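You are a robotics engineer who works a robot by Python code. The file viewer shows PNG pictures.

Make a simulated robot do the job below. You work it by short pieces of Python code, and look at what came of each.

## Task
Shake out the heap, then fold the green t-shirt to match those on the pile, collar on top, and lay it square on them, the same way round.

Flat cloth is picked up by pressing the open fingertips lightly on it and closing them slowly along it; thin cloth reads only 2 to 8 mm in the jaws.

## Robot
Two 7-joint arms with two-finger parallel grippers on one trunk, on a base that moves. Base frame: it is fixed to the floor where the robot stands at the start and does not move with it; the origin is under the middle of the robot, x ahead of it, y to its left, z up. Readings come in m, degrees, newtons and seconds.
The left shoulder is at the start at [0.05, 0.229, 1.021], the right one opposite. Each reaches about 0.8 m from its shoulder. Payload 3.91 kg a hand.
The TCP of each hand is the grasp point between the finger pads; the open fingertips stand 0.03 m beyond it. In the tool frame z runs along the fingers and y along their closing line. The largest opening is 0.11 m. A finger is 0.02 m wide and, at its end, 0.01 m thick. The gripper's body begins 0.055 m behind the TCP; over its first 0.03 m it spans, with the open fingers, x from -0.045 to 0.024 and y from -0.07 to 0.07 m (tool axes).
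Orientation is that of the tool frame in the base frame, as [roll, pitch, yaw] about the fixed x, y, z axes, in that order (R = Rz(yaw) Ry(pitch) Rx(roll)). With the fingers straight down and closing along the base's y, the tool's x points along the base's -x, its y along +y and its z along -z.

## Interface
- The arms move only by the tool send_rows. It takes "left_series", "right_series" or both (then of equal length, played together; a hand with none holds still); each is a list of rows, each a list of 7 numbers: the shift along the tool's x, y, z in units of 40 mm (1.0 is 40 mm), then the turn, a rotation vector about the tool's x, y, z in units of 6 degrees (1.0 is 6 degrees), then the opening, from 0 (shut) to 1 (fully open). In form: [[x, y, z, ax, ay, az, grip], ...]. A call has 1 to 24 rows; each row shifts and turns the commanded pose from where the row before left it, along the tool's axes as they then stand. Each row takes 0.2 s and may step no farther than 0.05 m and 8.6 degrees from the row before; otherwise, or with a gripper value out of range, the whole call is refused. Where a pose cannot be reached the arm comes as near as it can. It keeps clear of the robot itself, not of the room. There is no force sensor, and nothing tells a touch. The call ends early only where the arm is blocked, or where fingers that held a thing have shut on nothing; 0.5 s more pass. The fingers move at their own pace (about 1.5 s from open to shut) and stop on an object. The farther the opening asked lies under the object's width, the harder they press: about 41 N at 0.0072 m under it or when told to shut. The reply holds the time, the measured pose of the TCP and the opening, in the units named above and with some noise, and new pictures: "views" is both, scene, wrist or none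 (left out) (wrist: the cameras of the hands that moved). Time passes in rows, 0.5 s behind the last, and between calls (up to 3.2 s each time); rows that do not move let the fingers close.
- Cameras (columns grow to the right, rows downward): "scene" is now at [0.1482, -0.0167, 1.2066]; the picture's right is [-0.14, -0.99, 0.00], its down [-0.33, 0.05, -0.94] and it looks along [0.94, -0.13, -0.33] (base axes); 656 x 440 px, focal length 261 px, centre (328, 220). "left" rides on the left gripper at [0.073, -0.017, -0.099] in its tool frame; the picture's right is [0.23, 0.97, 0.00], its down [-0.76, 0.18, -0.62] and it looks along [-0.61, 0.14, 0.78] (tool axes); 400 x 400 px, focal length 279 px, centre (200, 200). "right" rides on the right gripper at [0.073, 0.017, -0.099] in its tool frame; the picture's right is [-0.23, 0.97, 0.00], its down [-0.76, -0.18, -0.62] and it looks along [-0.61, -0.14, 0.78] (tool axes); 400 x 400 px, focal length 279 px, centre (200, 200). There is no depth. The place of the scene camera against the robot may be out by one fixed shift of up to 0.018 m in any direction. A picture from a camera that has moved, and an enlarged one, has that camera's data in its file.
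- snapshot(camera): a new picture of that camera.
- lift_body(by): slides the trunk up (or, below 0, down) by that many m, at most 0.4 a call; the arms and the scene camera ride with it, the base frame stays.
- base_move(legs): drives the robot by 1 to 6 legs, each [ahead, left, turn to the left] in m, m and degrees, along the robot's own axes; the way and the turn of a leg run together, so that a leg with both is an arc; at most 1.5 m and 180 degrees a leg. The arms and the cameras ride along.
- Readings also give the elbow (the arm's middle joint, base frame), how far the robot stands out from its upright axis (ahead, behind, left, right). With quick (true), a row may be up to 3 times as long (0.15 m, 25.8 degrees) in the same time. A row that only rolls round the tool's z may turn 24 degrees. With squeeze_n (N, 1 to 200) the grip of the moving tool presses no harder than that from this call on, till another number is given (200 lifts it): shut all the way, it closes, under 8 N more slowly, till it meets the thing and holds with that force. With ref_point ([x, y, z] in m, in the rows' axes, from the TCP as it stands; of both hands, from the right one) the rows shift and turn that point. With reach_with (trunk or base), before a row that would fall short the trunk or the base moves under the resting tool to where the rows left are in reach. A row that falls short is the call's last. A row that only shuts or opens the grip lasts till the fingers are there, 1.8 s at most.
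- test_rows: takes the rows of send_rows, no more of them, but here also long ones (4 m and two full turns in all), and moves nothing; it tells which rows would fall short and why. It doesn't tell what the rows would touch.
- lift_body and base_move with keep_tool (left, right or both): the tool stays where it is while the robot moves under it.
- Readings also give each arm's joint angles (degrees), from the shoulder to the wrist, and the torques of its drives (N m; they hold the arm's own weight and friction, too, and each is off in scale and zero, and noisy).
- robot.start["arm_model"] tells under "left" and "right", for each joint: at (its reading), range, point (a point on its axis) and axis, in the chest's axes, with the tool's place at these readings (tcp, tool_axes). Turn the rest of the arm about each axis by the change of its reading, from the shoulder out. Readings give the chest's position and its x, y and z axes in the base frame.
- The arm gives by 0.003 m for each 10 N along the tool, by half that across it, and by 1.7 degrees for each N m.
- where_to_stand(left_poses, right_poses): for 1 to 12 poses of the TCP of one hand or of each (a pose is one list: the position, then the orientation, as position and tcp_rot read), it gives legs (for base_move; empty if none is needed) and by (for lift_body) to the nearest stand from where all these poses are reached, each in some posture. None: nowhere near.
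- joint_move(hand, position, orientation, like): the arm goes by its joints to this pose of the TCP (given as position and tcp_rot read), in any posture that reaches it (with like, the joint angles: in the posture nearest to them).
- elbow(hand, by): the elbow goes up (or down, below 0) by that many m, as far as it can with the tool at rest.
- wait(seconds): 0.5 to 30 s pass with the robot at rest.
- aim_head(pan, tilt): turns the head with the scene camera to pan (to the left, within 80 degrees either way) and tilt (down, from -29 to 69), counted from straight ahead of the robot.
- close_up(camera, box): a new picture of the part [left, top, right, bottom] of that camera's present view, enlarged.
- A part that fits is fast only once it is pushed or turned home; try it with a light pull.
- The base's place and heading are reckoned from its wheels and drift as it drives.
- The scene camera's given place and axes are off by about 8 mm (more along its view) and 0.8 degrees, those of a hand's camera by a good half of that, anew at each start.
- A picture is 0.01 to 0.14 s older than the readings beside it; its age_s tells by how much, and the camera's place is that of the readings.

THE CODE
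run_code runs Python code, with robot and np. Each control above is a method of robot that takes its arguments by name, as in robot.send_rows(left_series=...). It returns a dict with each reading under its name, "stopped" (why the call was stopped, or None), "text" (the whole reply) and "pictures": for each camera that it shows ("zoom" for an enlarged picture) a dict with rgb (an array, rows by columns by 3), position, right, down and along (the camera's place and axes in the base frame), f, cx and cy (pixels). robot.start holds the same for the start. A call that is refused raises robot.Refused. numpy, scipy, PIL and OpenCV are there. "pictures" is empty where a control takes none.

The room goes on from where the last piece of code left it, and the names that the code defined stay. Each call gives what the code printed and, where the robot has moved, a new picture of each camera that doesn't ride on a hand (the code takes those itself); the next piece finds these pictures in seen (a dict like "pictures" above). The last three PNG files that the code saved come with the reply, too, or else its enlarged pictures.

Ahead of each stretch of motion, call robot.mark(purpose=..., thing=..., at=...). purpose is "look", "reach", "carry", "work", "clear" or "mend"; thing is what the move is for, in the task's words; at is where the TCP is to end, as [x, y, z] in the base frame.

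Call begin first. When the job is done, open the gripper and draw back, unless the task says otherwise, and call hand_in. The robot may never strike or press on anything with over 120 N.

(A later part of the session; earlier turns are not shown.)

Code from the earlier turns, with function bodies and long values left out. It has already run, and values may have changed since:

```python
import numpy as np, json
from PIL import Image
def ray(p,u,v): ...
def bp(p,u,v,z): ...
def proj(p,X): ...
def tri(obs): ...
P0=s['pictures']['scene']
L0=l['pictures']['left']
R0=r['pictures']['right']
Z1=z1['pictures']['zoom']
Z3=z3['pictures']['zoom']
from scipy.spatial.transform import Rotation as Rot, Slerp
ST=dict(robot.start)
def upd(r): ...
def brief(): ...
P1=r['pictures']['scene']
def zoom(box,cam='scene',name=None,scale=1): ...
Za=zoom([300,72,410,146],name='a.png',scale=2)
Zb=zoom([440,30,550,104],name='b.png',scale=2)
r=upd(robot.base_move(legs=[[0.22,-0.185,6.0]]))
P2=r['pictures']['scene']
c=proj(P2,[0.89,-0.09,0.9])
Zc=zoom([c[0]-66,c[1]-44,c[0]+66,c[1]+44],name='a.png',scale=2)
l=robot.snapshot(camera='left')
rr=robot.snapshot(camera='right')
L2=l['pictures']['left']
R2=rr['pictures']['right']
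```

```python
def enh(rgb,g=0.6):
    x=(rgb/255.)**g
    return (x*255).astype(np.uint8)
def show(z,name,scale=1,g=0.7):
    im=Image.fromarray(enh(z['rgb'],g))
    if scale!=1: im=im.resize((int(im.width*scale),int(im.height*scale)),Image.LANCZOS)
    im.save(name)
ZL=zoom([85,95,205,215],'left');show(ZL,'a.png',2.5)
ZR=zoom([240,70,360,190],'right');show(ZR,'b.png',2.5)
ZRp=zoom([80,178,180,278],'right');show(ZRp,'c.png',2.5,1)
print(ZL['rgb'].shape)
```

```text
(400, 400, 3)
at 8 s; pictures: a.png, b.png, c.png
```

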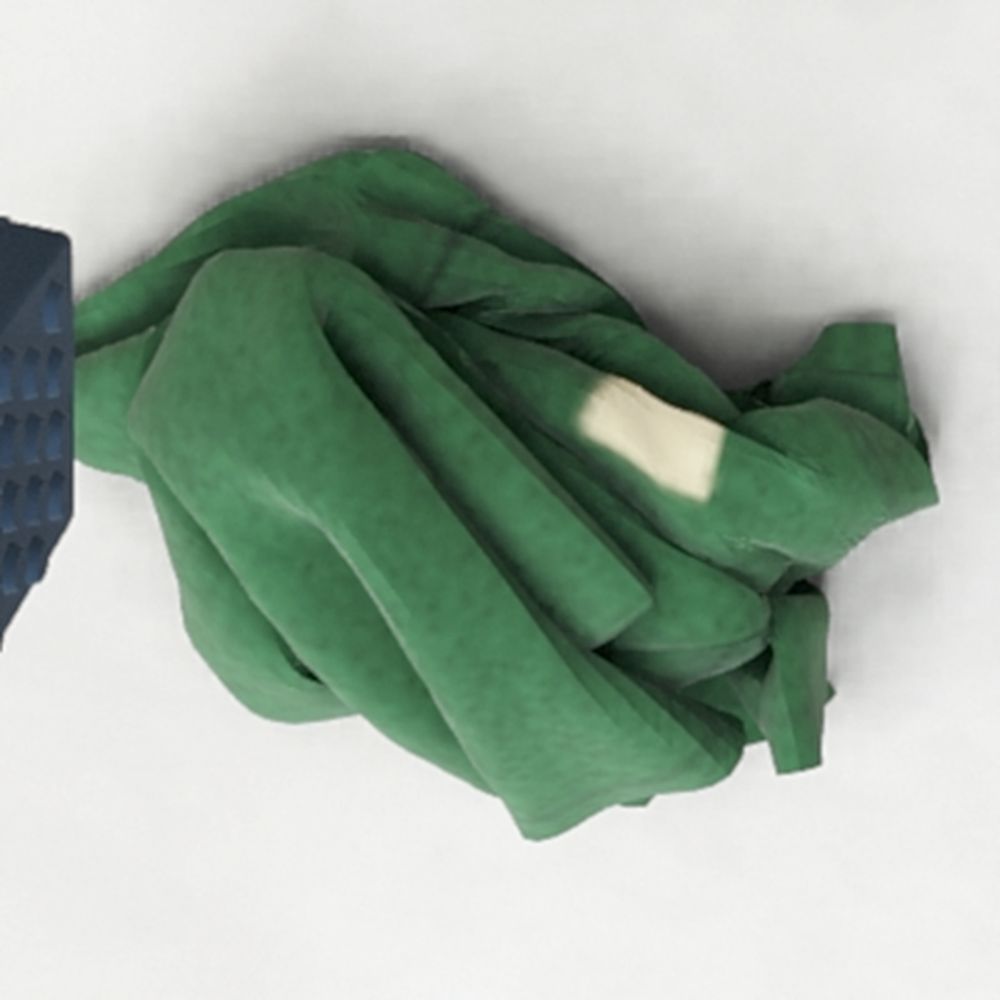

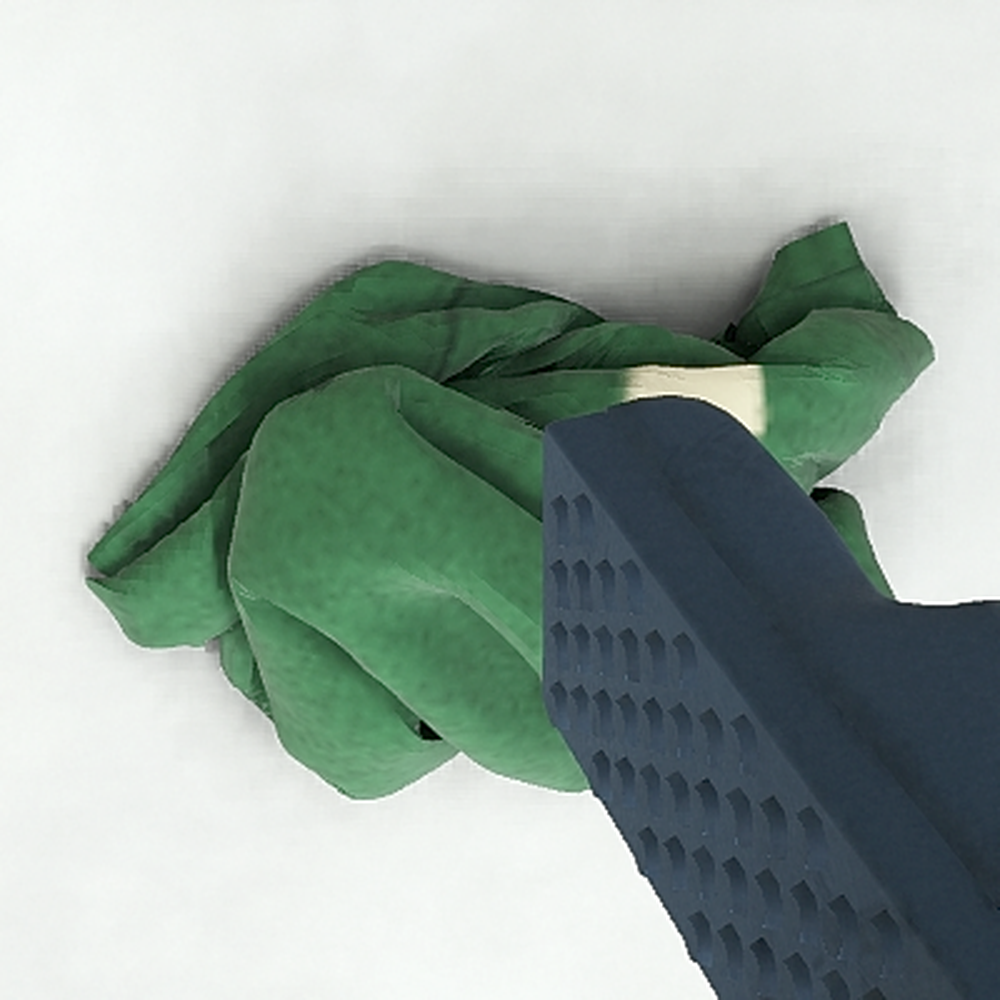

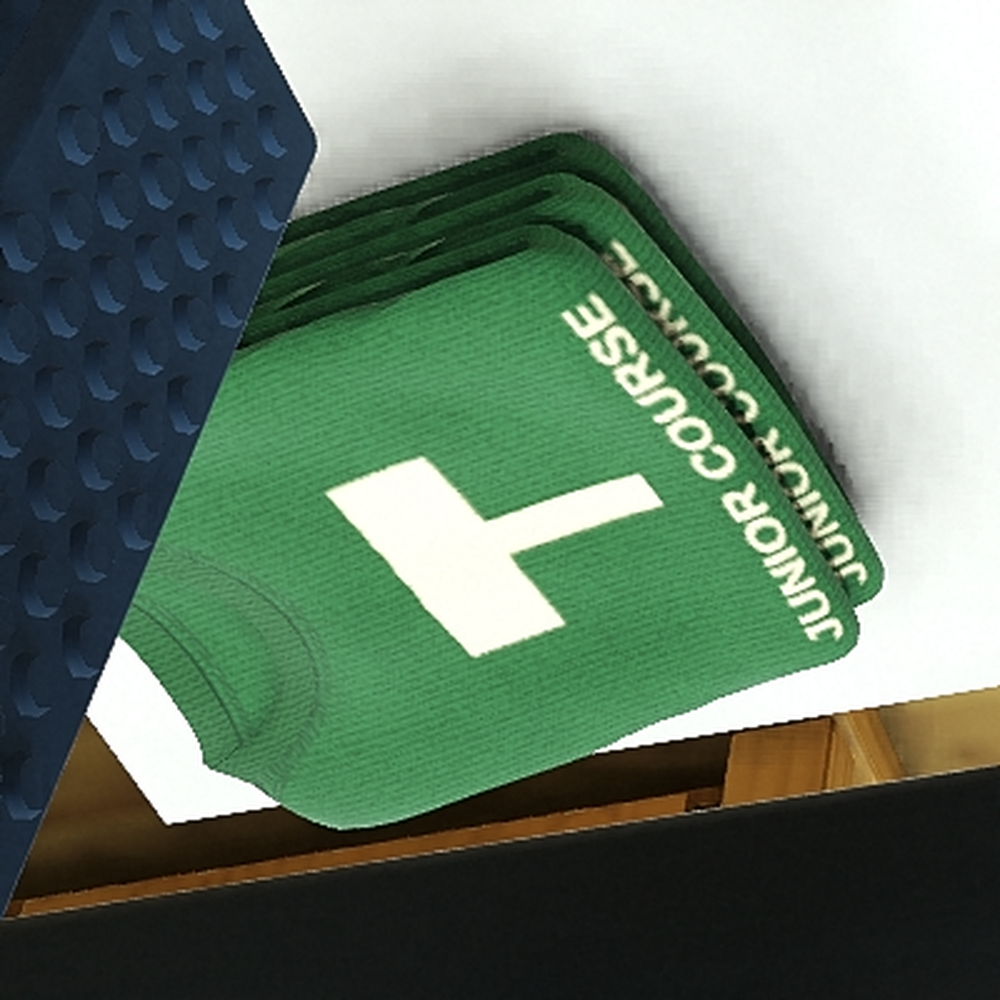

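```python
from scipy.optimize import least_squares
def RR(rpy): return Rot.from_euler('xyz',rpy,degrees=True).as_matrix()
def toolpt(hand,v,st=None):
    st=st or ST
    return np.array(st[hand+'_position'])+RR(st[hand+'_tcp_rot'])@np.array(v)
for h,P in (('left',L2),('right',R2)):
    print(h,[np.round(2*proj(P,toolpt(h,[sx*0.01,sy*0.055,0.03])),0) for sy in(-1,1) for sx in(1,-1)])
print('scene',[np.round(2.5*proj(P0,toolpt(h,[sx*0.01,sy*0.055,0.03],robot.start)),0) for h in('left','right') for sy in(-1,1) for sx in(1,-1)])
CAL={'scene':np.zeros(6),'left':np.zeros(6),'right':np.zeros(6)}
def corr(p,c,odo=None):
    R=np.stack([p['right'],p['down'],p['along']],1)
    R2_=R@Rot.from_rotvec(c[:3]).as_matrix()
    pos=p['position']+R@c[3:6]
    if odo is not None:
        Q=Rot.from_euler('z',odo[2]).as_matrix();R2_=Q@R2_;pos=Q@pos+[odo[0],odo[1],0]
    q=dict(p);q.update(position=pos,right=R2_[:,0],down=R2_[:,1],along=R2_[:,2]);return q
# observations: (point, cam, picture, stand, u, v)
OB=[]
def ob(n,cam,p,st,u,v,s): OB.append((n,cam,p,st,u/s,v/s))
for n,a in [('NL',(248,913)),('NR',(1577,683)),('FL',(493,547))]: ob(n,'scene',P0,0,*a,2.5)
for n,a in [('NL',(527,530)),('NR',(1616,439)),('FL',(594,177))]: ob(n,'scene',P1,0,*a,2.5)
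for n,a in [('NL',(301,707)),('FL',(517,240))]: ob(n,'scene',P2,1,*a,2.5)
ob('NL','left',L2,1,790,52,2);ob('FL','left',L2,1,518,536,2);ob('FR','right',ZRp,1,168,825,2.5)
for n,a,b,c in [('T1',(428,290),(547,317),(565,624)),('T2',(527,273),(642,299),(476,657)),('T3',(770,352),(811,424),(326,493)),('T4',(353,349),(451,394),(663,507)),('CF',(795,237),(917,250),(204,765))]:
    ob(n,'scene',Z3,0,*a,2);ob(n,'scene',Zb,0,*b,2);ob(n,'right',ZRp,1,*c,2.5)
Zp2=zoom([445,72,565,152],name='c.png',scale=2)
for n,a,b,c,d,e in [('cuff',(111,288),(201,566),(193,546),(937,501),(934,356)),('ptr',(545,252),(1088,506),(1089,532),None,(86,579)),('bk',(160,351),(293,704),(266,698),(894,324),(847,221))]:
    ob(n,'scene',Z1,0,*a,1);ob(n,'scene',Za,0,*b,2);ob(n,'scene',Zc,1,*c,2)
    if d:ob(n,'left',ZL,1,*d,2.5)
    if e:ob(n,'right',ZR,1,*e,2.5)
ob('w','scene',Z1,0,229,212,1);ob('w','scene',Za,0,442,427,2);ob('w','scene',Zc,1,397,458,2);ob('w','left',ZL,1,710,500,2.5)
```

```text
left [array([184., 239.]), array([184., 310.]), array([605., 329.]), array([574., 387.])]
right [array([190., 329.]), array([222., 387.]), array([614., 240.]), array([614., 312.])]
scene [array([587., 700.]), array([596., 675.]), array([292., 722.]), array([322., 695.]), array([1270.,  450.]), array([1232.,  441.]), array([994., 455.]), array([974., 445.])]
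at 8 s; pictures: c.png
```

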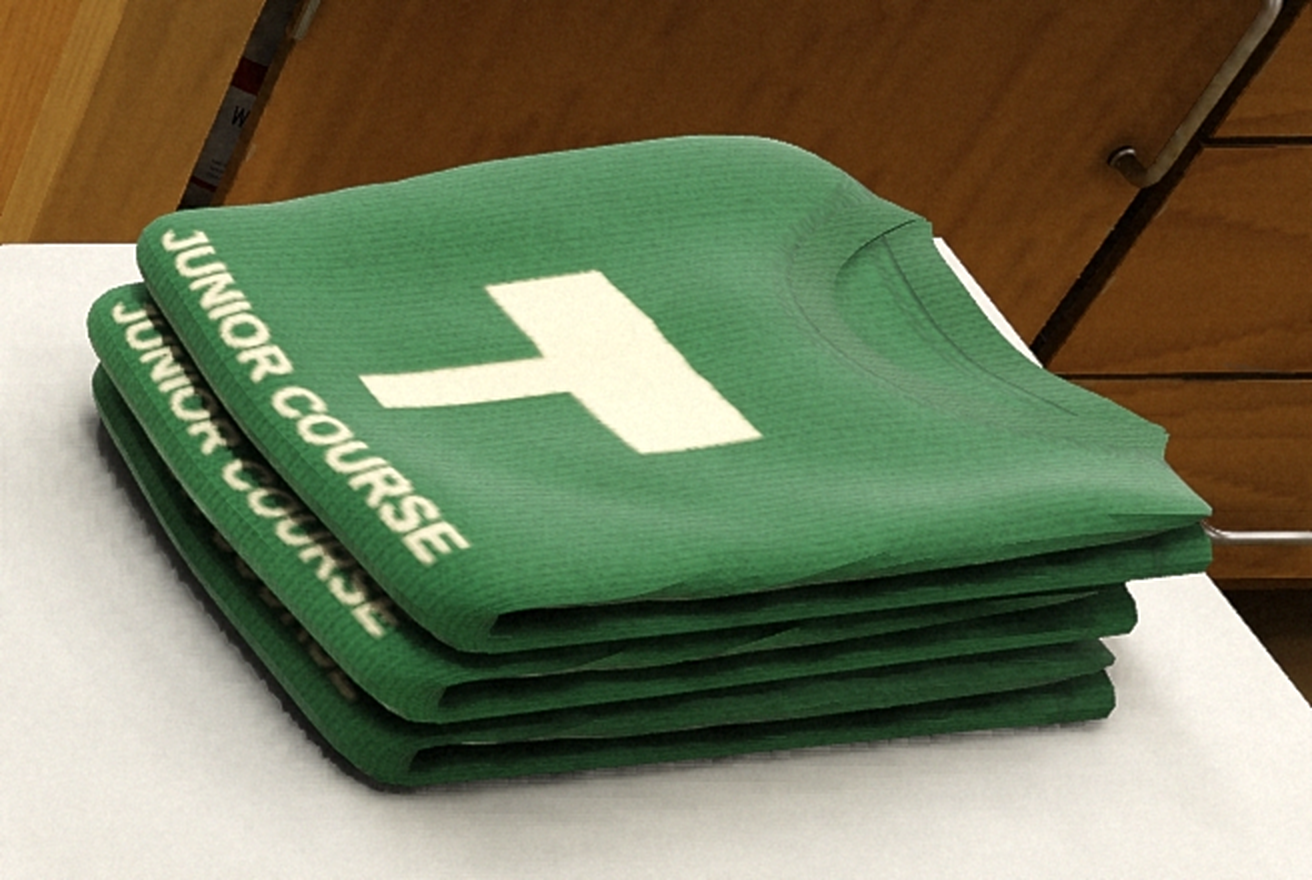

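```python
for n,a in [('T1',(485,285)),('T2',(597,270)),('T3',(763,436)),('T4',(359,376)),('CF',(931,220)),('FR',(942,238))]: ob(n,'scene',Zp2,1,*a,2)
# lines: (edge, cam, pic, stand, u,v)
LN=[('front','left',L0,0,0,137),('front','left',L0,0,300,168),('front','right',R0,0,115,186.5),('front','right',R0,0,399.5,98),('front','right',R2,1,0,50),('front','right',R2,1,164,0),('front','scene',P2,1,655,282),('front','left',L2,1,305,0),('right','right',R2,1,0,128.5),('right','scene',P2,1,656,252)]
FT=[('left',L2,toolpt('left',[0.01,-0.055,0.03]),187/2,247/2),('left',L2,toolpt('left',[-0.01,-0.055,0.03]),187/2,313/2),('left',L2,toolpt('left',[0.01,0.055,0.03]),613/2,338/2),('left',L2,toolpt('left',[-0.01,0.055,0.03]),584/2,390/2),
('right',R2,toolpt('right',[0.01,-0.055,0.03]),194/2,331/2),('right',R2,toolpt('right',[-0.01,-0.055,0.03]),222/2,384/2),('right',R2,toolpt('right',[0.01,0.055,0.03]),611/2,243/2),('right',R2,toolpt('right',[-0.01,0.055,0.03]),611/2,308/2)]
names=sorted({o[0] for o in OB}-{'NL','NR','FL','FR'})
X0={n:tri([(o[2],o[4],o[5]) for o in OB if o[0]==n])[0] for n in names}
def unpack(x):
    cal={'scene':x[0:6],'left':x[6:12],'right':x[12:18]};odo=x[18:21];x0,y0,th,W,D,Ht=x[21:27];sh=x[27:30]
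    e=np.array([np.cos(th),np.sin(th),0]);w=np.array([np.sin(th),-np.cos(th),0]);o=np.array([x0,y0,Ht])
    pts={'NL':o,'NR':o+W*w,'FL':o+D*e,'FR':o+W*w+D*e}
    for i,n in enumerate(names):pts[n]=x[30+3*i:33+3*i]
    return cal,odo,pts,e,w,sh
def cp(p,cam,st,cal,odo,sh):
    q=corr(p,cal[cam],odo if st==0 else None)
    if cam=='scene': q['position']=q['position']+sh
    return q
def res(x):
    cal,odo,pts,e,w,sh=unpack(x);r=[]
    for n,cam,p,st,u,v in OB:
        q=cp(p,cam,st,cal,odo,sh);sg=max(0.6,0.25*p['f']/261)
        r+=list((proj(q,pts[n])-[u,v])/sg)
    for n,cam,p,st,u,v in LN:
        q=cp(p,cam,st,cal,odo,sh);X=bp(q,u,v,pts['NL'][2])
        r.append((X-pts['NL'])@e/0.002 if n=='front' else (X-pts['NR'])@w/0.003)
    for cam,p,X,u,v in FT: r+=list((proj(corr(p,cal[cam]),X)-[u,v])/3.0)
    r+=list(x[0:3]/0.012)+list(x[3:6]/0.006)+list(x[6:9]/0.009)+list(x[9:12]/0.004)+list(x[12:15]/0.009)+list(x[15:18]/0.004)+list(odo/[0.006,0.006,0.008])+list(sh/0.008)
    return np.array(r)
x=np.r_[np.zeros(21),0.5,0.288,0.108,1.16,0.7,0.865,np.zeros(3),np.concatenate([X0[n] for n in names])]
so=least_squares(res,x,loss='soft_l1');x=so.x
cal,odo,pts,e_,w_,SH=unpack(x)
cov=np.linalg.inv(so.jac.T@so.jac)
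print(cal,odo,x[21:27],np.degrees(x[23]),SH,np.sqrt(np.diag(cov))[21:27]);print(pts);print(np.round(res(x),1))
```

```text
{'scene': array([-0.012 , -0.0109, -0.0033,  0.001 , -0.0012,  0.0013]), 'left': array([-0.0092,  0.0033,  0.006 , -0.002 , -0.0026,  0.0011]), 'right': array([ 0.0042, -0.0099, -0.0036,  0.0015,  0.0007, -0.0015])} [ 0.0014 -0.0022 -0.0032] [0.5036 0.2925 0.1069 1.165  0.7019 0.8477] 6.127708896150247 [ 0.001  -0.0027 -0.0062] [0.002  0.0043 0.0019 0.0109 0.0067 0.0051]
{'NL': array([0.5036, 0.2925, 0.8477]), 'NR': array([ 0.6279, -0.8659,  0.8477]), 'FL': array([1.2014, 0.3674, 0.8477]), 'FR': array([ 1.3258, -0.791 ,  0.8477]), 'CF': array([ 1.2395, -0.7291,  0.8994]), 'T1': array([ 1.1809, -0.5855,  0.9054]), 'T2': array([ 1.1914, -0.6186,  0.9059]), 'T3': array([ 1.1148, -0.6437,  0.9044]), 'T4': array([ 1.1347, -0.5416,  0.9038]), 'bk': array([0.815 , 0.0132, 0.8504]), 'cuff': array([0.8521, 0.038 , 0.8682]), 'ptr': array([ 0.8977, -0.2064,  0.854 ]), 'w': array([ 0.8468, -0.0246,  0.9109])}
[-0.2  0.6  0.1 -1.2  0.9  0.4  0.1 -0.3  0.8 -0.2 -0.2 -0.  -0.4 -0.8
  0.7 -0.4  0.2 -0.  -0.6 -0.4 -0.1 -0.2 -0.5 -0.3 -0.2 -0.1 -0.1  0.1
 -0.6 -0.2 -0.1 -0.1 -0.5 -0.1  0.3  0.1  0.1 -0.4 -0.2  0.  -1.1 -0.2
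 -0.3  0.1 -0.4 -0.3  2.8  0.1  1.1 -0.1  1.   0.7  0.6  0.6  0.4 -1.2
  0.3  0.6  0.7  0.1  0.5  0.3 -0.1  0.3  0.1 -0.1  0.3 -0.3  0.2 -0.1
 -0.3 -1.3  0.5  0.9 -0.4  0.4  0.   1.  -0.6 -0.4 -0.8 -0.  -0.5 -0.2
  0.4 -0.1 -0.5 -0.4  0.4  0.5  0.   0.1 -0.4  0.1  0.5 -0.1 -0.9  0.3
 -0.4  0.3 -0.2  0.1  0.8 -0.1 -0.5 -0.3 -0.9  0.1  0.2  0.1  0.  -0.5
  0.1  0.4 -0.1 -1.  -0.6 -0.  -0.1 -0.3  0.3  0.5  0.2 -0.2  0.2  0.8
 -1.  -0.9 -0.3  0.2 -0.2  0.2 -1.   0.4  0.7 -0.5 -0.6  0.3  0.5 -1.1
 -0.4  0.4  0.2 -0.4  0.2 -0.4 -0.4  0.1 -0.3 -0.8]
at 8 s; pictures: none, as the robot has not moved
```

```python
CAL=cal; HT=float(x[26]); TH=float(x[23]); O=np.array([0.2312,-0.1755,0.0]); Q=Rot.from_euler('z',TH).as_matrix()
def W2B(p): return O+Q@np.asarray(p,float)
def B2W(p): return Q.T@(np.asarray(p,float)-O)
def wp(p,cam='scene'):
    "calibrated picture in work axes"
    q=corr(p,CAL[cam])
    if cam=='scene': q['position']=q['position']+SH
    q['position']=B2W(q['position'])
    for k in('right','down','along'): q[k]=Q.T@q[k]
    return q
def Rt(tilt=0,yaw=0,spin=0):
    t=np.radians(tilt)
    R=np.array([[np.cos(t),0,np.sin(t)],[0,-1,0],[np.sin(t),0,-np.cos(t)]]).T
    return Rot.from_euler('z',yaw,degrees=True).as_matrix()@R@Rot.from_euler('z',spin,degrees=True).as_matrix()
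def meas(h): return B2W(ST[h+'_position']),Q.T@RR(ST[h+'_tcp_rot'])
CMD={h:[*meas(h),1.0] for h in('left','right')}
def sync(h=None):
    for k in ([h] if h else ('left','right')): CMD[k][0],CMD[k][1]=meas(k)
def torows(start,poses):
    p,R=start[0],start[1];rows=[]
    for q,S,g in poses:
        rows.append([float(a) for a in np.r_[R.T@(q-p)/0.04,np.degrees(Rot.from_matrix(R.T@S).as_rotvec())/6,np.clip(g,0,1)]]);p,R=q,S
    return rows
from scipy.interpolate import PchipInterpolator
def path(h,wps,start=None):
    "wps: (rows, pos, R, grip); smooth way through them"
    st=start or CMD[h]
    T=[0];P=[np.array(st[0])];Rs=[st[1]];G=[st[2]]
    for n,p,R,g in wps:
        T.append(T[-1]+n);P.append(P[-1] if p is None else np.array(p,float));Rs.append(Rs[-1] if R is None else R);G.append(G[-1] if g is None else g)
    t=np.arange(1,T[-1]+1)
    pp=PchipInterpolator(T,np.array(P))(t);rr=Slerp(T,Rot.from_matrix(np.array(Rs)))(t).as_matrix();gg=np.interp(t,T,G)
    return [(pp[i],rr[i],gg[i]) for i in range(len(t))]
def pad(a,n): return a+[a[-1]]*(n-len(a))
def state():
    for h in('left','right'):
        p,R=meas(h);print(h,'pos',p,'err',np.round((p-CMD[h][0])*1000,1),'rot err',round(np.degrees(Rot.from_matrix(R.T@CMD[h][1]).magnitude()),1),'open',ST[h+'_opening'],'q',ST[h+'_joint angles'],'elbow',B2W(ST[h+'_elbow']))
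    print('t',ST['time_s'],'stopped',ST['stopped'],'chest',B2W(ST['chest position']),'head',ST['robot x, y, heading'][2]-np.degrees(TH),'out',ST['stands out'])
def go(left=None,right=None,test=False,**kw):
    n=max(len(a) for a in(left,right) if a)
    d={h:pad(a,n) for h,a in(('left',left),('right',right)) if a}
    if test:
        k=max(1,int(np.ceil(n/24)));idx=list(range(n-1,-1,-k))[::-1]
        r=robot.test_rows(**{h+'_series':torows(CMD[h],[a[i] for i in idx]) for h,a in d.items()});print(r['text']);return r
    nch=int(np.ceil(n/24));ed=np.linspace(0,n,nch+1).round().astype(int)
    for i in range(nch):
        args={h+'_series':torows(CMD[h],a[ed[i]:ed[i+1]]) for h,a in d.items()}
        m=max(max(np.linalg.norm(r[:3])*0.04/0.05,np.linalg.norm(r[3:6])*6/8.6) for v in args.values() for r in v)
        k2=dict(kw)
        if m>0.995 and 'quick' not in k2: k2['quick']=True
        r=upd(robot.send_rows(**args,**k2))
        for h,a in d.items(): CMD[h]=list(a[ed[i+1]-1])
        if r['stopped']:
            print('STOPPED',r['text']);sync();break
    return r
def snap(cam): return wp(robot.snapshot(camera=cam)['pictures'][cam],cam)
def zm(box,cam='scene',name=None,scale=2,g=0.7):
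    z=wp(zoom(box,cam),cam)
    if name: show(z,name,scale,g)
    return z
print({k:B2W(v) for k,v in pts.items()})
for xx in(0.3,0.25,0.2,0.15):
    print(xx);go(left=path('left',[(4,[0.4,0.1,1.1],Rt(0,-90),1),(4,[xx,0.03,0.8],Rt(0,-90),1)]),test=True)
```

```text
{'NL': array([0.3207, 0.4362, 0.8477]), 'NR': array([ 0.3207, -0.7288,  0.8477]), 'FL': array([1.0226, 0.4362, 0.8477]), 'FR': array([ 1.0226, -0.7288,  0.8477]), 'CF': array([ 0.9434, -0.6581,  0.8994]), 'T1': array([ 0.9005, -0.509 ,  0.9054]), 'T2': array([ 0.9074, -0.5431,  0.9059]), 'T3': array([ 0.8286, -0.5598,  0.9044]), 'T4': array([ 0.8592, -0.4604,  0.9038]), 'bk': array([0.6007, 0.1253, 0.8504]), 'cuff': array([0.6401, 0.146 , 0.8682]), 'ptr': array([ 0.6594, -0.1019,  0.854 ]), 'w': array([0.6282, 0.0844, 0.9109])}
0.3
every row is in reach
0.25
every row is in reach
0.2
left hand would fall short: row 8 (row 8: the arm would meet the robot's body; short by 0.022 m and 0.0 degrees; the last pose is in reach with the trunk moved by -0.05 m; with reach_with the robot looks for a place from which the rows are in reach)
0.15
left hand would fall short: row 8 (row 8: the arm would meet the robot's body; short by 0.035 m and 0.0 degrees; no clear posture reaches the last pose from here; it does with the base -0.1 m ahead and 0.0 to the left; with reach_with the robot looks for a place from which the rows are in reach)
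at 8 s; pictures: scene
```

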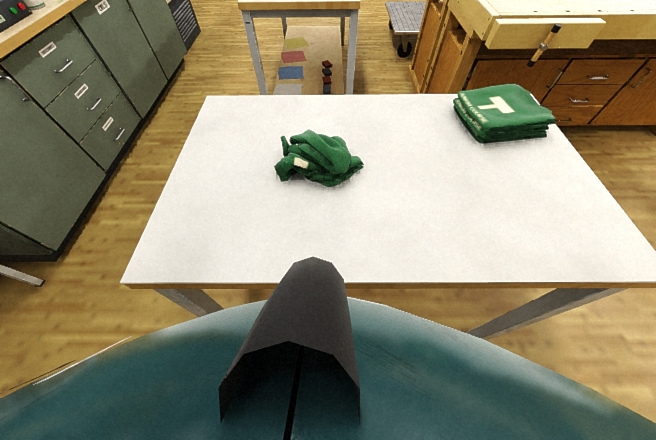

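```python
Lp=path('left',[(11,[0.48,0.22,1.2],Rt(8,-100),0.8),(12,[0.63,0.2,1.04],Rt(30,-20),0.6)])
Rp=path('right',[(11,[0.45,-0.2,1.25],Rt(8,100),0.8),(12,[0.56,-0.08,1.04],Rt(22,20),0.6)])
t=go(left=Lp,right=Rp,test=True)
if 'every row' in t['text']:
    robot.mark(purpose='reach',thing='heap',at=list(W2B([0.56,-0.08,1.04])))
    go(left=Lp,right=Rp);state()
    L3=snap('left');R3=snap('right')
    show(L3,'a.png',2.5);show(R3,'b.png',2.5)
```

```text
every row is in reach
left pos [0.6302 0.1997 1.04  ] err [ 0.2 -0.3  0. ] rot err 0.2 open 0.0648 q [105.3, 34.9, -125.8, 80.6, -86.7, 38.4, 27.7] elbow [0.3111 0.3905 1.3189]
right pos [ 0.56   -0.0799  1.0396] err [-0.   0.1 -0.4] rot err 0.1 open 0.0656 q [108.1, 20.4, -124.4, 88.5, -88.3, 47.7, 48.0] elbow [ 0.3318 -0.3249  1.342 ]
t 12.9 stopped None chest [0.     0.0001 1.2607] head -0.6277088961502466 out [0.66, 0.3, 0.47, 0.39]
at 13 s; pictures: scene, a.png, b.png
```

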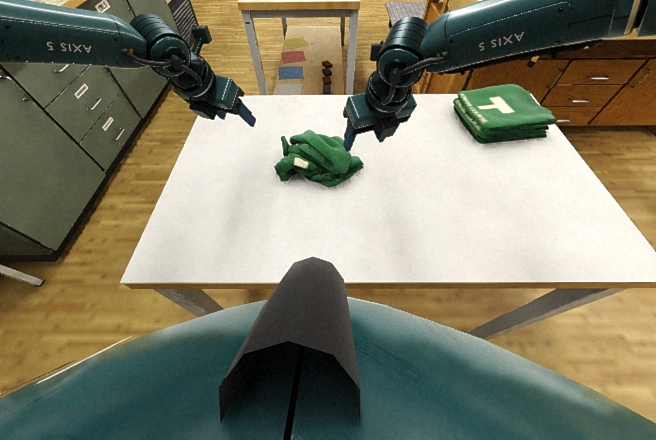

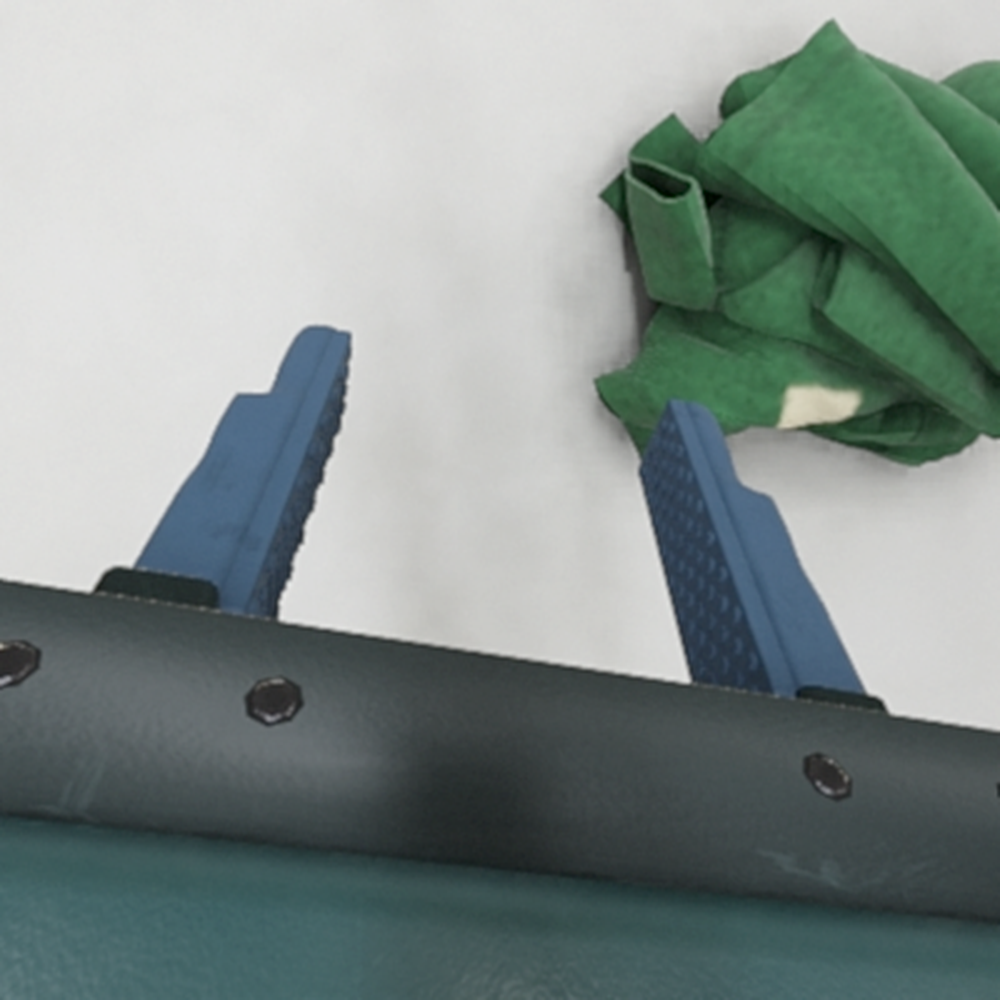

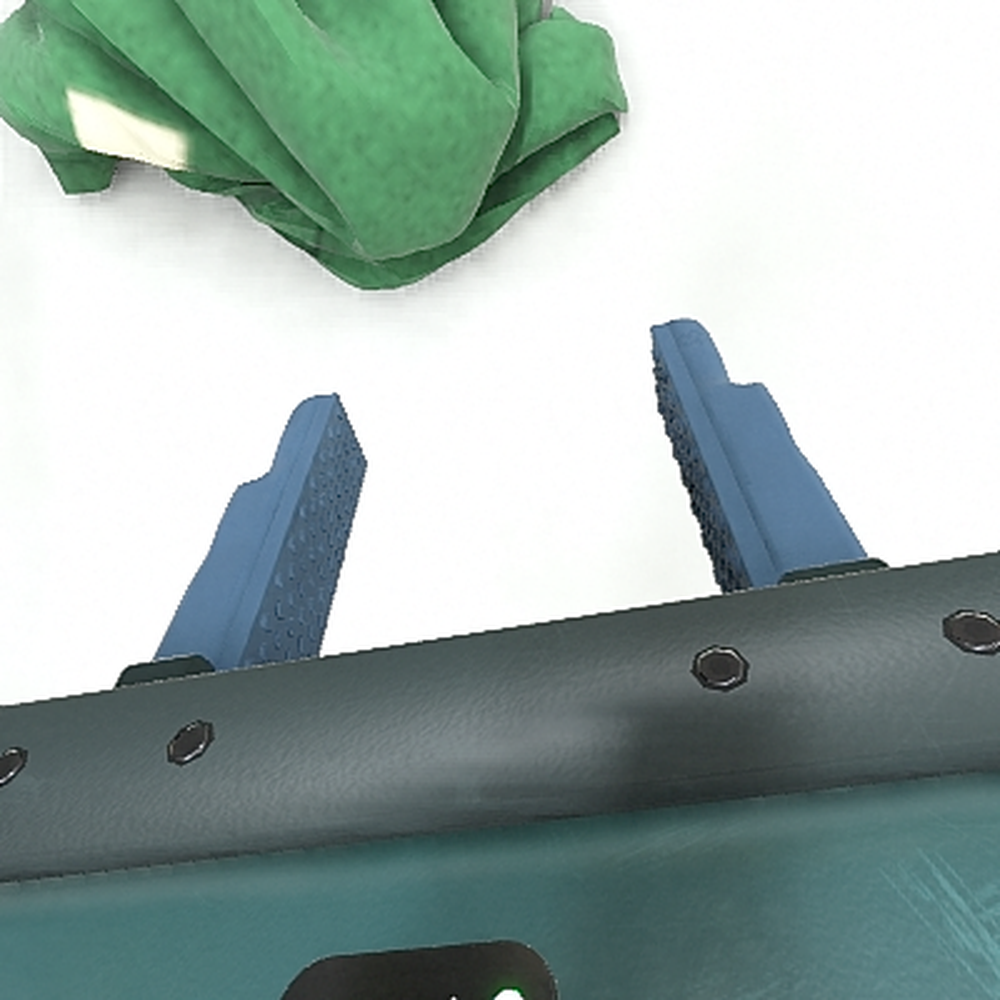

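```python
ZL3=zm([225,0,400,175+15],'left','a.png',2.75)
ZR3=zm([0,0,140,140],'right','b.png',2.75)
ZS3=zm([268,140,350,195],'scene','c.png',2,0.55)
```

```text
at 13 s; pictures: a.png, b.png, c.png
```

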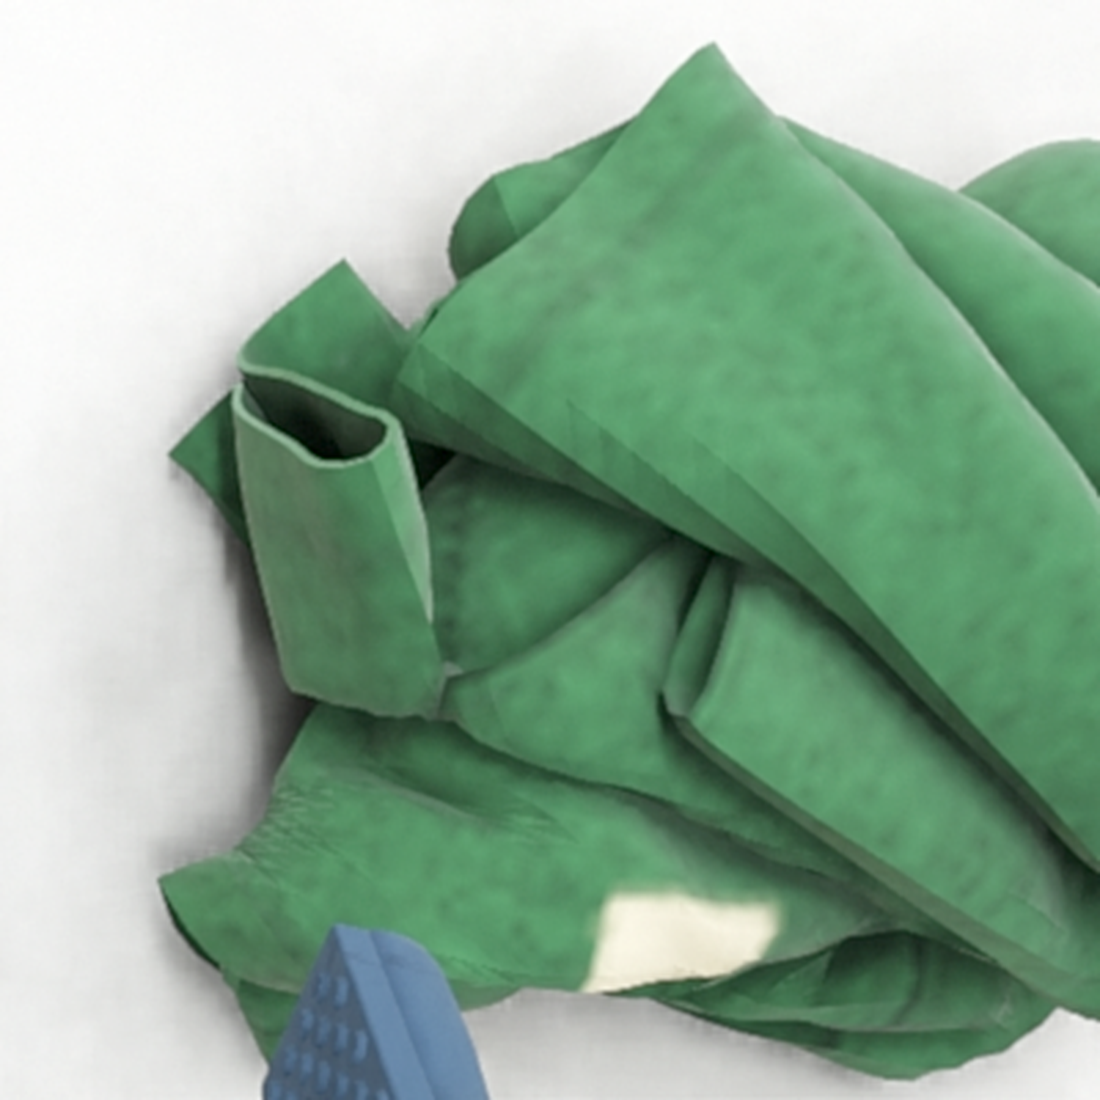

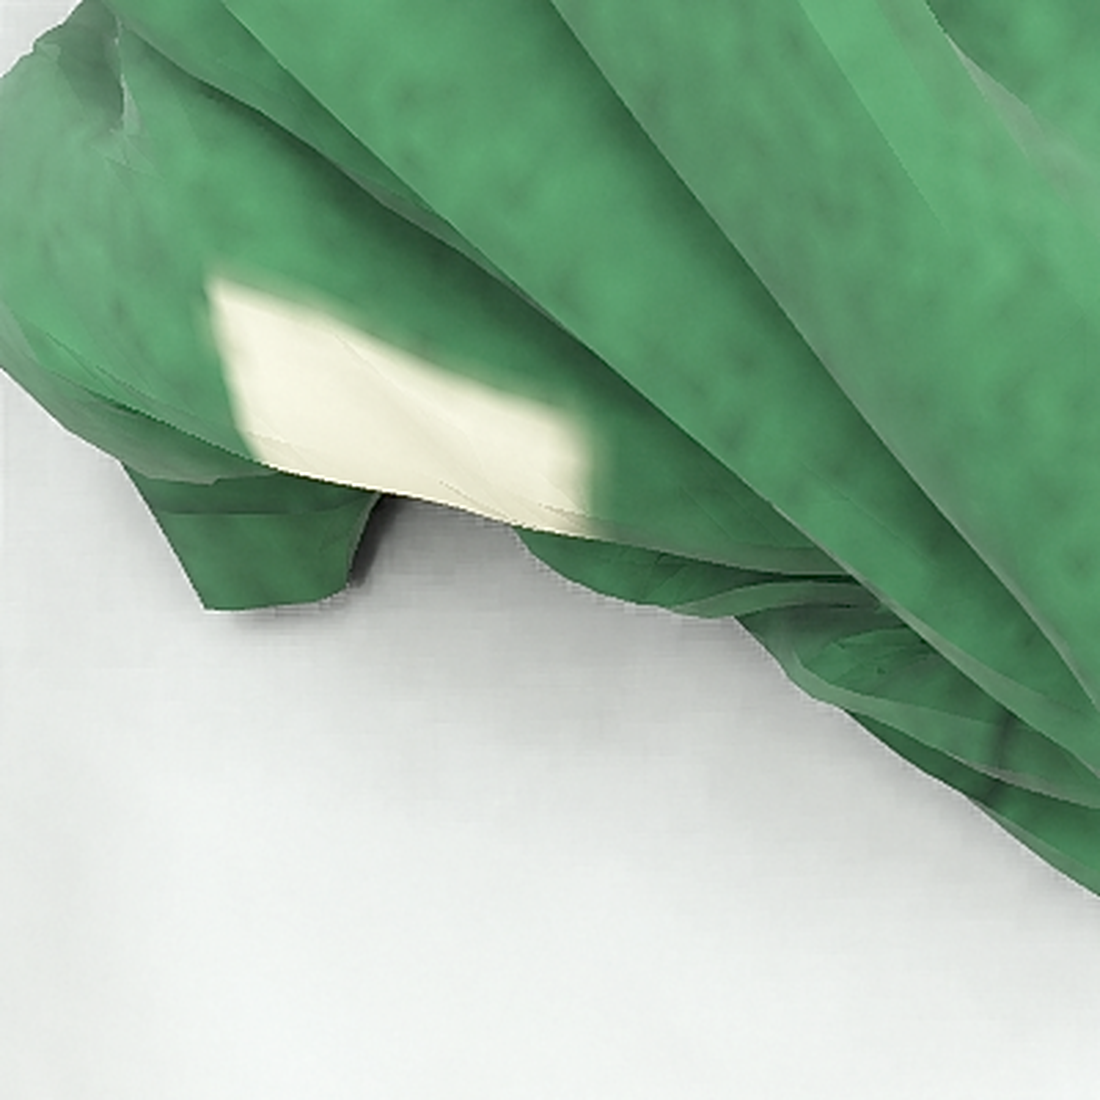

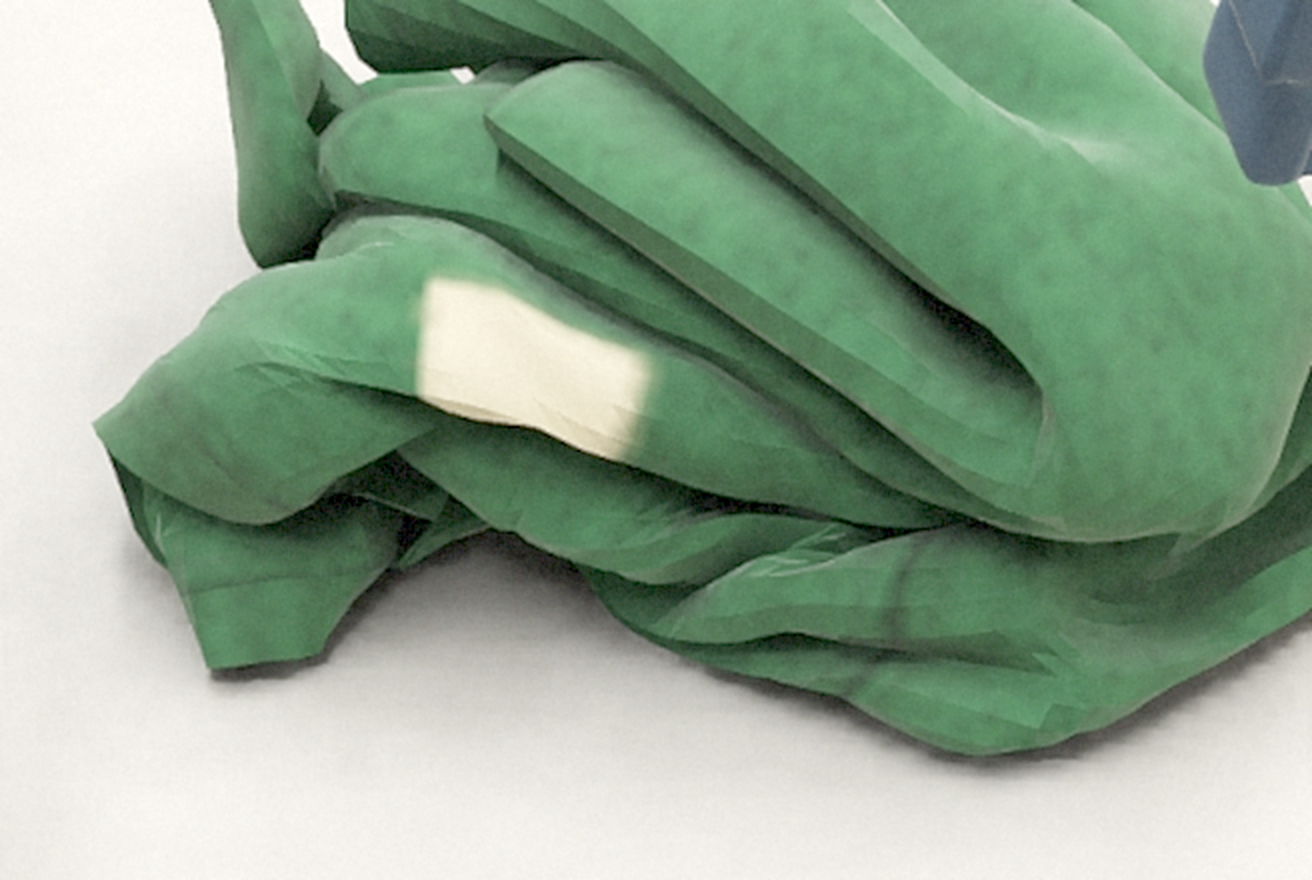

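```python
wZL=wp(ZL,'left');wZc=wp(Zc);wZR=wp(ZR,'right')
print('corner',tri([(ZL3,715/2.75,43/2.75),(wZL,537/2.5,840/2.5),(wZc,545/2,177/2)]))
print('hem fold',tri([(ZL3,400/2.75,385/2.75),(wZc,357/2,256/2)]))
print('under',tri([(ZL3,497/2.75,175/2.75),(wZL,630/2.5,805/2.5)]))
print('flap top',tri([(ZL3,236/2.75,392/2.75),(wZL,822/2.5,765/2.5),(wZc,258/2,256/2)]))
print('flap corner',tri([(ZL3,170/2.75,455/2.75),(wZL,834/2.5,693/2.5)]))
print('tube',tri([(ZL3,690/2.75,715/2.75),(wZL,651/2.5,605/2.5),(wZc,437/2,357/2)]))
for z in(0.9,0.92):print(z,[bp(ZL3,u/2.75,v/2.75,z) for u,v in[(715,43),(640,115),(780,118),(550,215),(900,240)]])
ZS4=zm([280,120,362,175],'scene','c.png',2,0.55)
```

```text
corner (array([0.7498, 0.0515, 0.908 ]), [array([-8.6,  9. ]), array([-3.3,  0.8]), array([ 0.4, -4. ])])
hem fold (array([0.7105, 0.102 , 0.9091]), [array([ 0.4, -0.4]), array([-0.2,  0.3])])
under (array([0.7423, 0.0771, 0.8941]), [array([-1.5,  2.1]), array([-0.9,  0.9])])
flap top (array([0.7106, 0.1282, 0.9073]), [array([-1.6,  6.1]), array([-0.3,  5.3]), array([2.4, 3.1])])
flap corner (array([0.7125, 0.1284, 0.8653]), [array([-3.9,  4.4]), array([-3. ,  1.9])])
tube (array([0.6531, 0.0732, 0.9254]), [array([-8.2,  5.5]), array([-2.2, -0.3]), array([ 2.5, -4.5])])
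0.9 [array([0.7561, 0.0421, 0.9   ]), array([0.7471, 0.0553, 0.9   ]), array([0.7443, 0.0321, 0.9   ]), array([0.7344, 0.0713, 0.9   ]), array([0.7242, 0.0127, 0.9   ])]
0.92 [array([0.748 , 0.0553, 0.92  ]), array([0.7397, 0.0674, 0.92  ]), array([0.7371, 0.046 , 0.92  ]), array([0.728 , 0.0822, 0.92  ]), array([0.7185, 0.0281, 0.92  ])]
at 13 s; pictures: c.png
```

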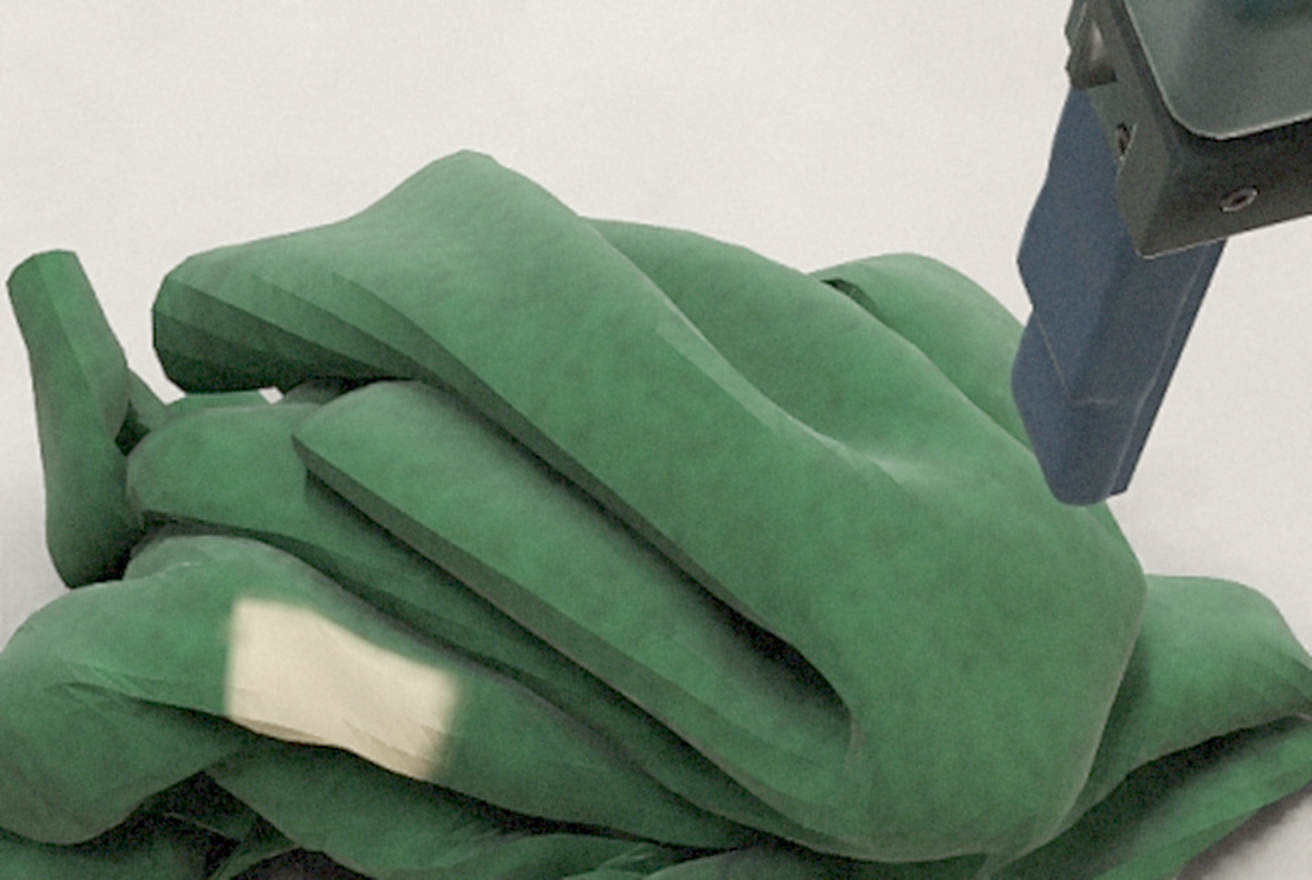

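```python
print('seam bottom',tri([(ZS3,848/2,697/2),(ZR3,975/2.75,805/2.75),(wZR,470/2.5,280/2.5)]))
print('seam mid',tri([(ZS3,897/2,620/2),(ZR3,1003/2.75,745/2.75),(wZR,440/2.5,310/2.5)]))
print('near bulge',tri([(ZS3,985/2,755/2),(wZR,395/2.5,261/2.5),(R3,375/2.5,289/2.5)]))
print('overhang',tri([(ZS3,1100/2,535/2),(R3,385/2.5,258/2.5),(wZR,385/2.5,366/2.5)]))
for z in(0.852,0.865,0.88):print(z,[bp(ZS3,u/2,v/2,z) for u,v in[(590,570),(660,640),(848,697),(985,755),(925,535),(215,668),(410,565)]])
```

```text
seam bottom (array([0.5913, 0.02  , 0.8548]), [array([-6.3, -3.4]), array([9.9, 4.3]), array([2. , 0.1])])
seam mid (array([0.5975, 0.0113, 0.8643]), [array([-5.2,  1.2]), array([15.2, 10.2]), array([5.6, 3.9])])
near bulge (array([ 0.5823, -0.0032,  0.8493]), [array([-4.7, -1.2]), array([-2.9,  0.6]), array([-0.4,  0.3])])
overhang (array([ 0.5946, -0.0184,  0.8899]), [array([-15.3,  -5.6]), array([0.9, 1.5]), array([-6. ,  0.6])])
0.852 [array([0.6215, 0.0624, 0.852 ]), array([0.6053, 0.0498, 0.852 ]), array([0.5923, 0.0179, 0.852 ]), array([ 0.5794, -0.0048,  0.852 ]), array([0.6293, 0.0053, 0.852 ]), array([0.5994, 0.1242, 0.852 ]), array([0.6228, 0.0933, 0.852 ])]
0.865 [array([0.609 , 0.0607, 0.865 ]), array([0.5932, 0.0484, 0.865 ]), array([0.5805, 0.0174, 0.865 ]), array([ 0.5679, -0.0048,  0.865 ]), array([0.6166, 0.0051, 0.865 ]), array([0.5874, 0.121 , 0.865 ]), array([0.6103, 0.0908, 0.865 ])]
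0.88 [array([0.5945, 0.0588, 0.88  ]), array([0.5792, 0.0469, 0.88  ]), array([0.5669, 0.0167, 0.88  ]), array([ 0.5547, -0.0048,  0.88  ]), array([0.602 , 0.0048, 0.88  ]), array([0.5736, 0.1173, 0.88  ]), array([0.5958, 0.088 , 0.88  ])]
at 13 s; pictures: none, as the robot has not moved
```

```python
def tcp_for(tip,R):
    "TCP that puts the lowest edge of the fingertips at tip"
    sx=-0.01*np.sign(R[2,0]) if abs(R[2,0])>0.05 else 0
    return np.array(tip,float)-0.03*R[:,2]-sx*R[:,0]
def mark(purpose,thing,p): robot.mark(purpose=purpose,thing=thing,at=[float(a) for a in W2B(p)])
Rg=Rt(45,-15);tip=np.array([0.607,0.016,0.850]);g=tcp_for(tip,Rg)
pre=g-0.035*Rg[:,2]+[0,0,0.005]
Rp=path('right',[(8,pre,Rg,0.45)])
t=go(right=path('right',[(8,pre,Rg,0.45),(3,g,Rg,0.45)]),test=True)
mark('reach','green t-shirt',g)
go(right=Rp);state();print(ST['right_joint torques'])
R4=snap('right');show(R4,'a.png',2.5)
ZR4=zm([110,40,310,240],'right','b.png',2.5)
```

```text
every row is in reach
left pos [0.63   0.2    1.0402] err [ 0.  -0.   0.2] rot err 0.4 open 0.0648 q [105.3, 35.0, -125.7, 80.6, -86.6, 38.4, 27.5] elbow [0.3104 0.3907 1.318 ]
right pos [0.5691 0.0261 0.9083] err [-0.3  0.   0.3] rot err 0.1 open 0.0488 q [83.6, -9.0, -127.4, 65.7, -131.6, 64.5, 115.7] elbow [ 0.3488 -0.1688  1.214 ]
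t 15.0 stopped None chest [-0.0002 -0.0002  1.2603] head -0.6277088961502466 out [0.66, 0.3, 0.47, 0.3]
[15.03, -0.22, 4.19, -1.75, -0.51, 0.24, -0.05]
at 15 s; pictures: scene, a.png, b.png
```

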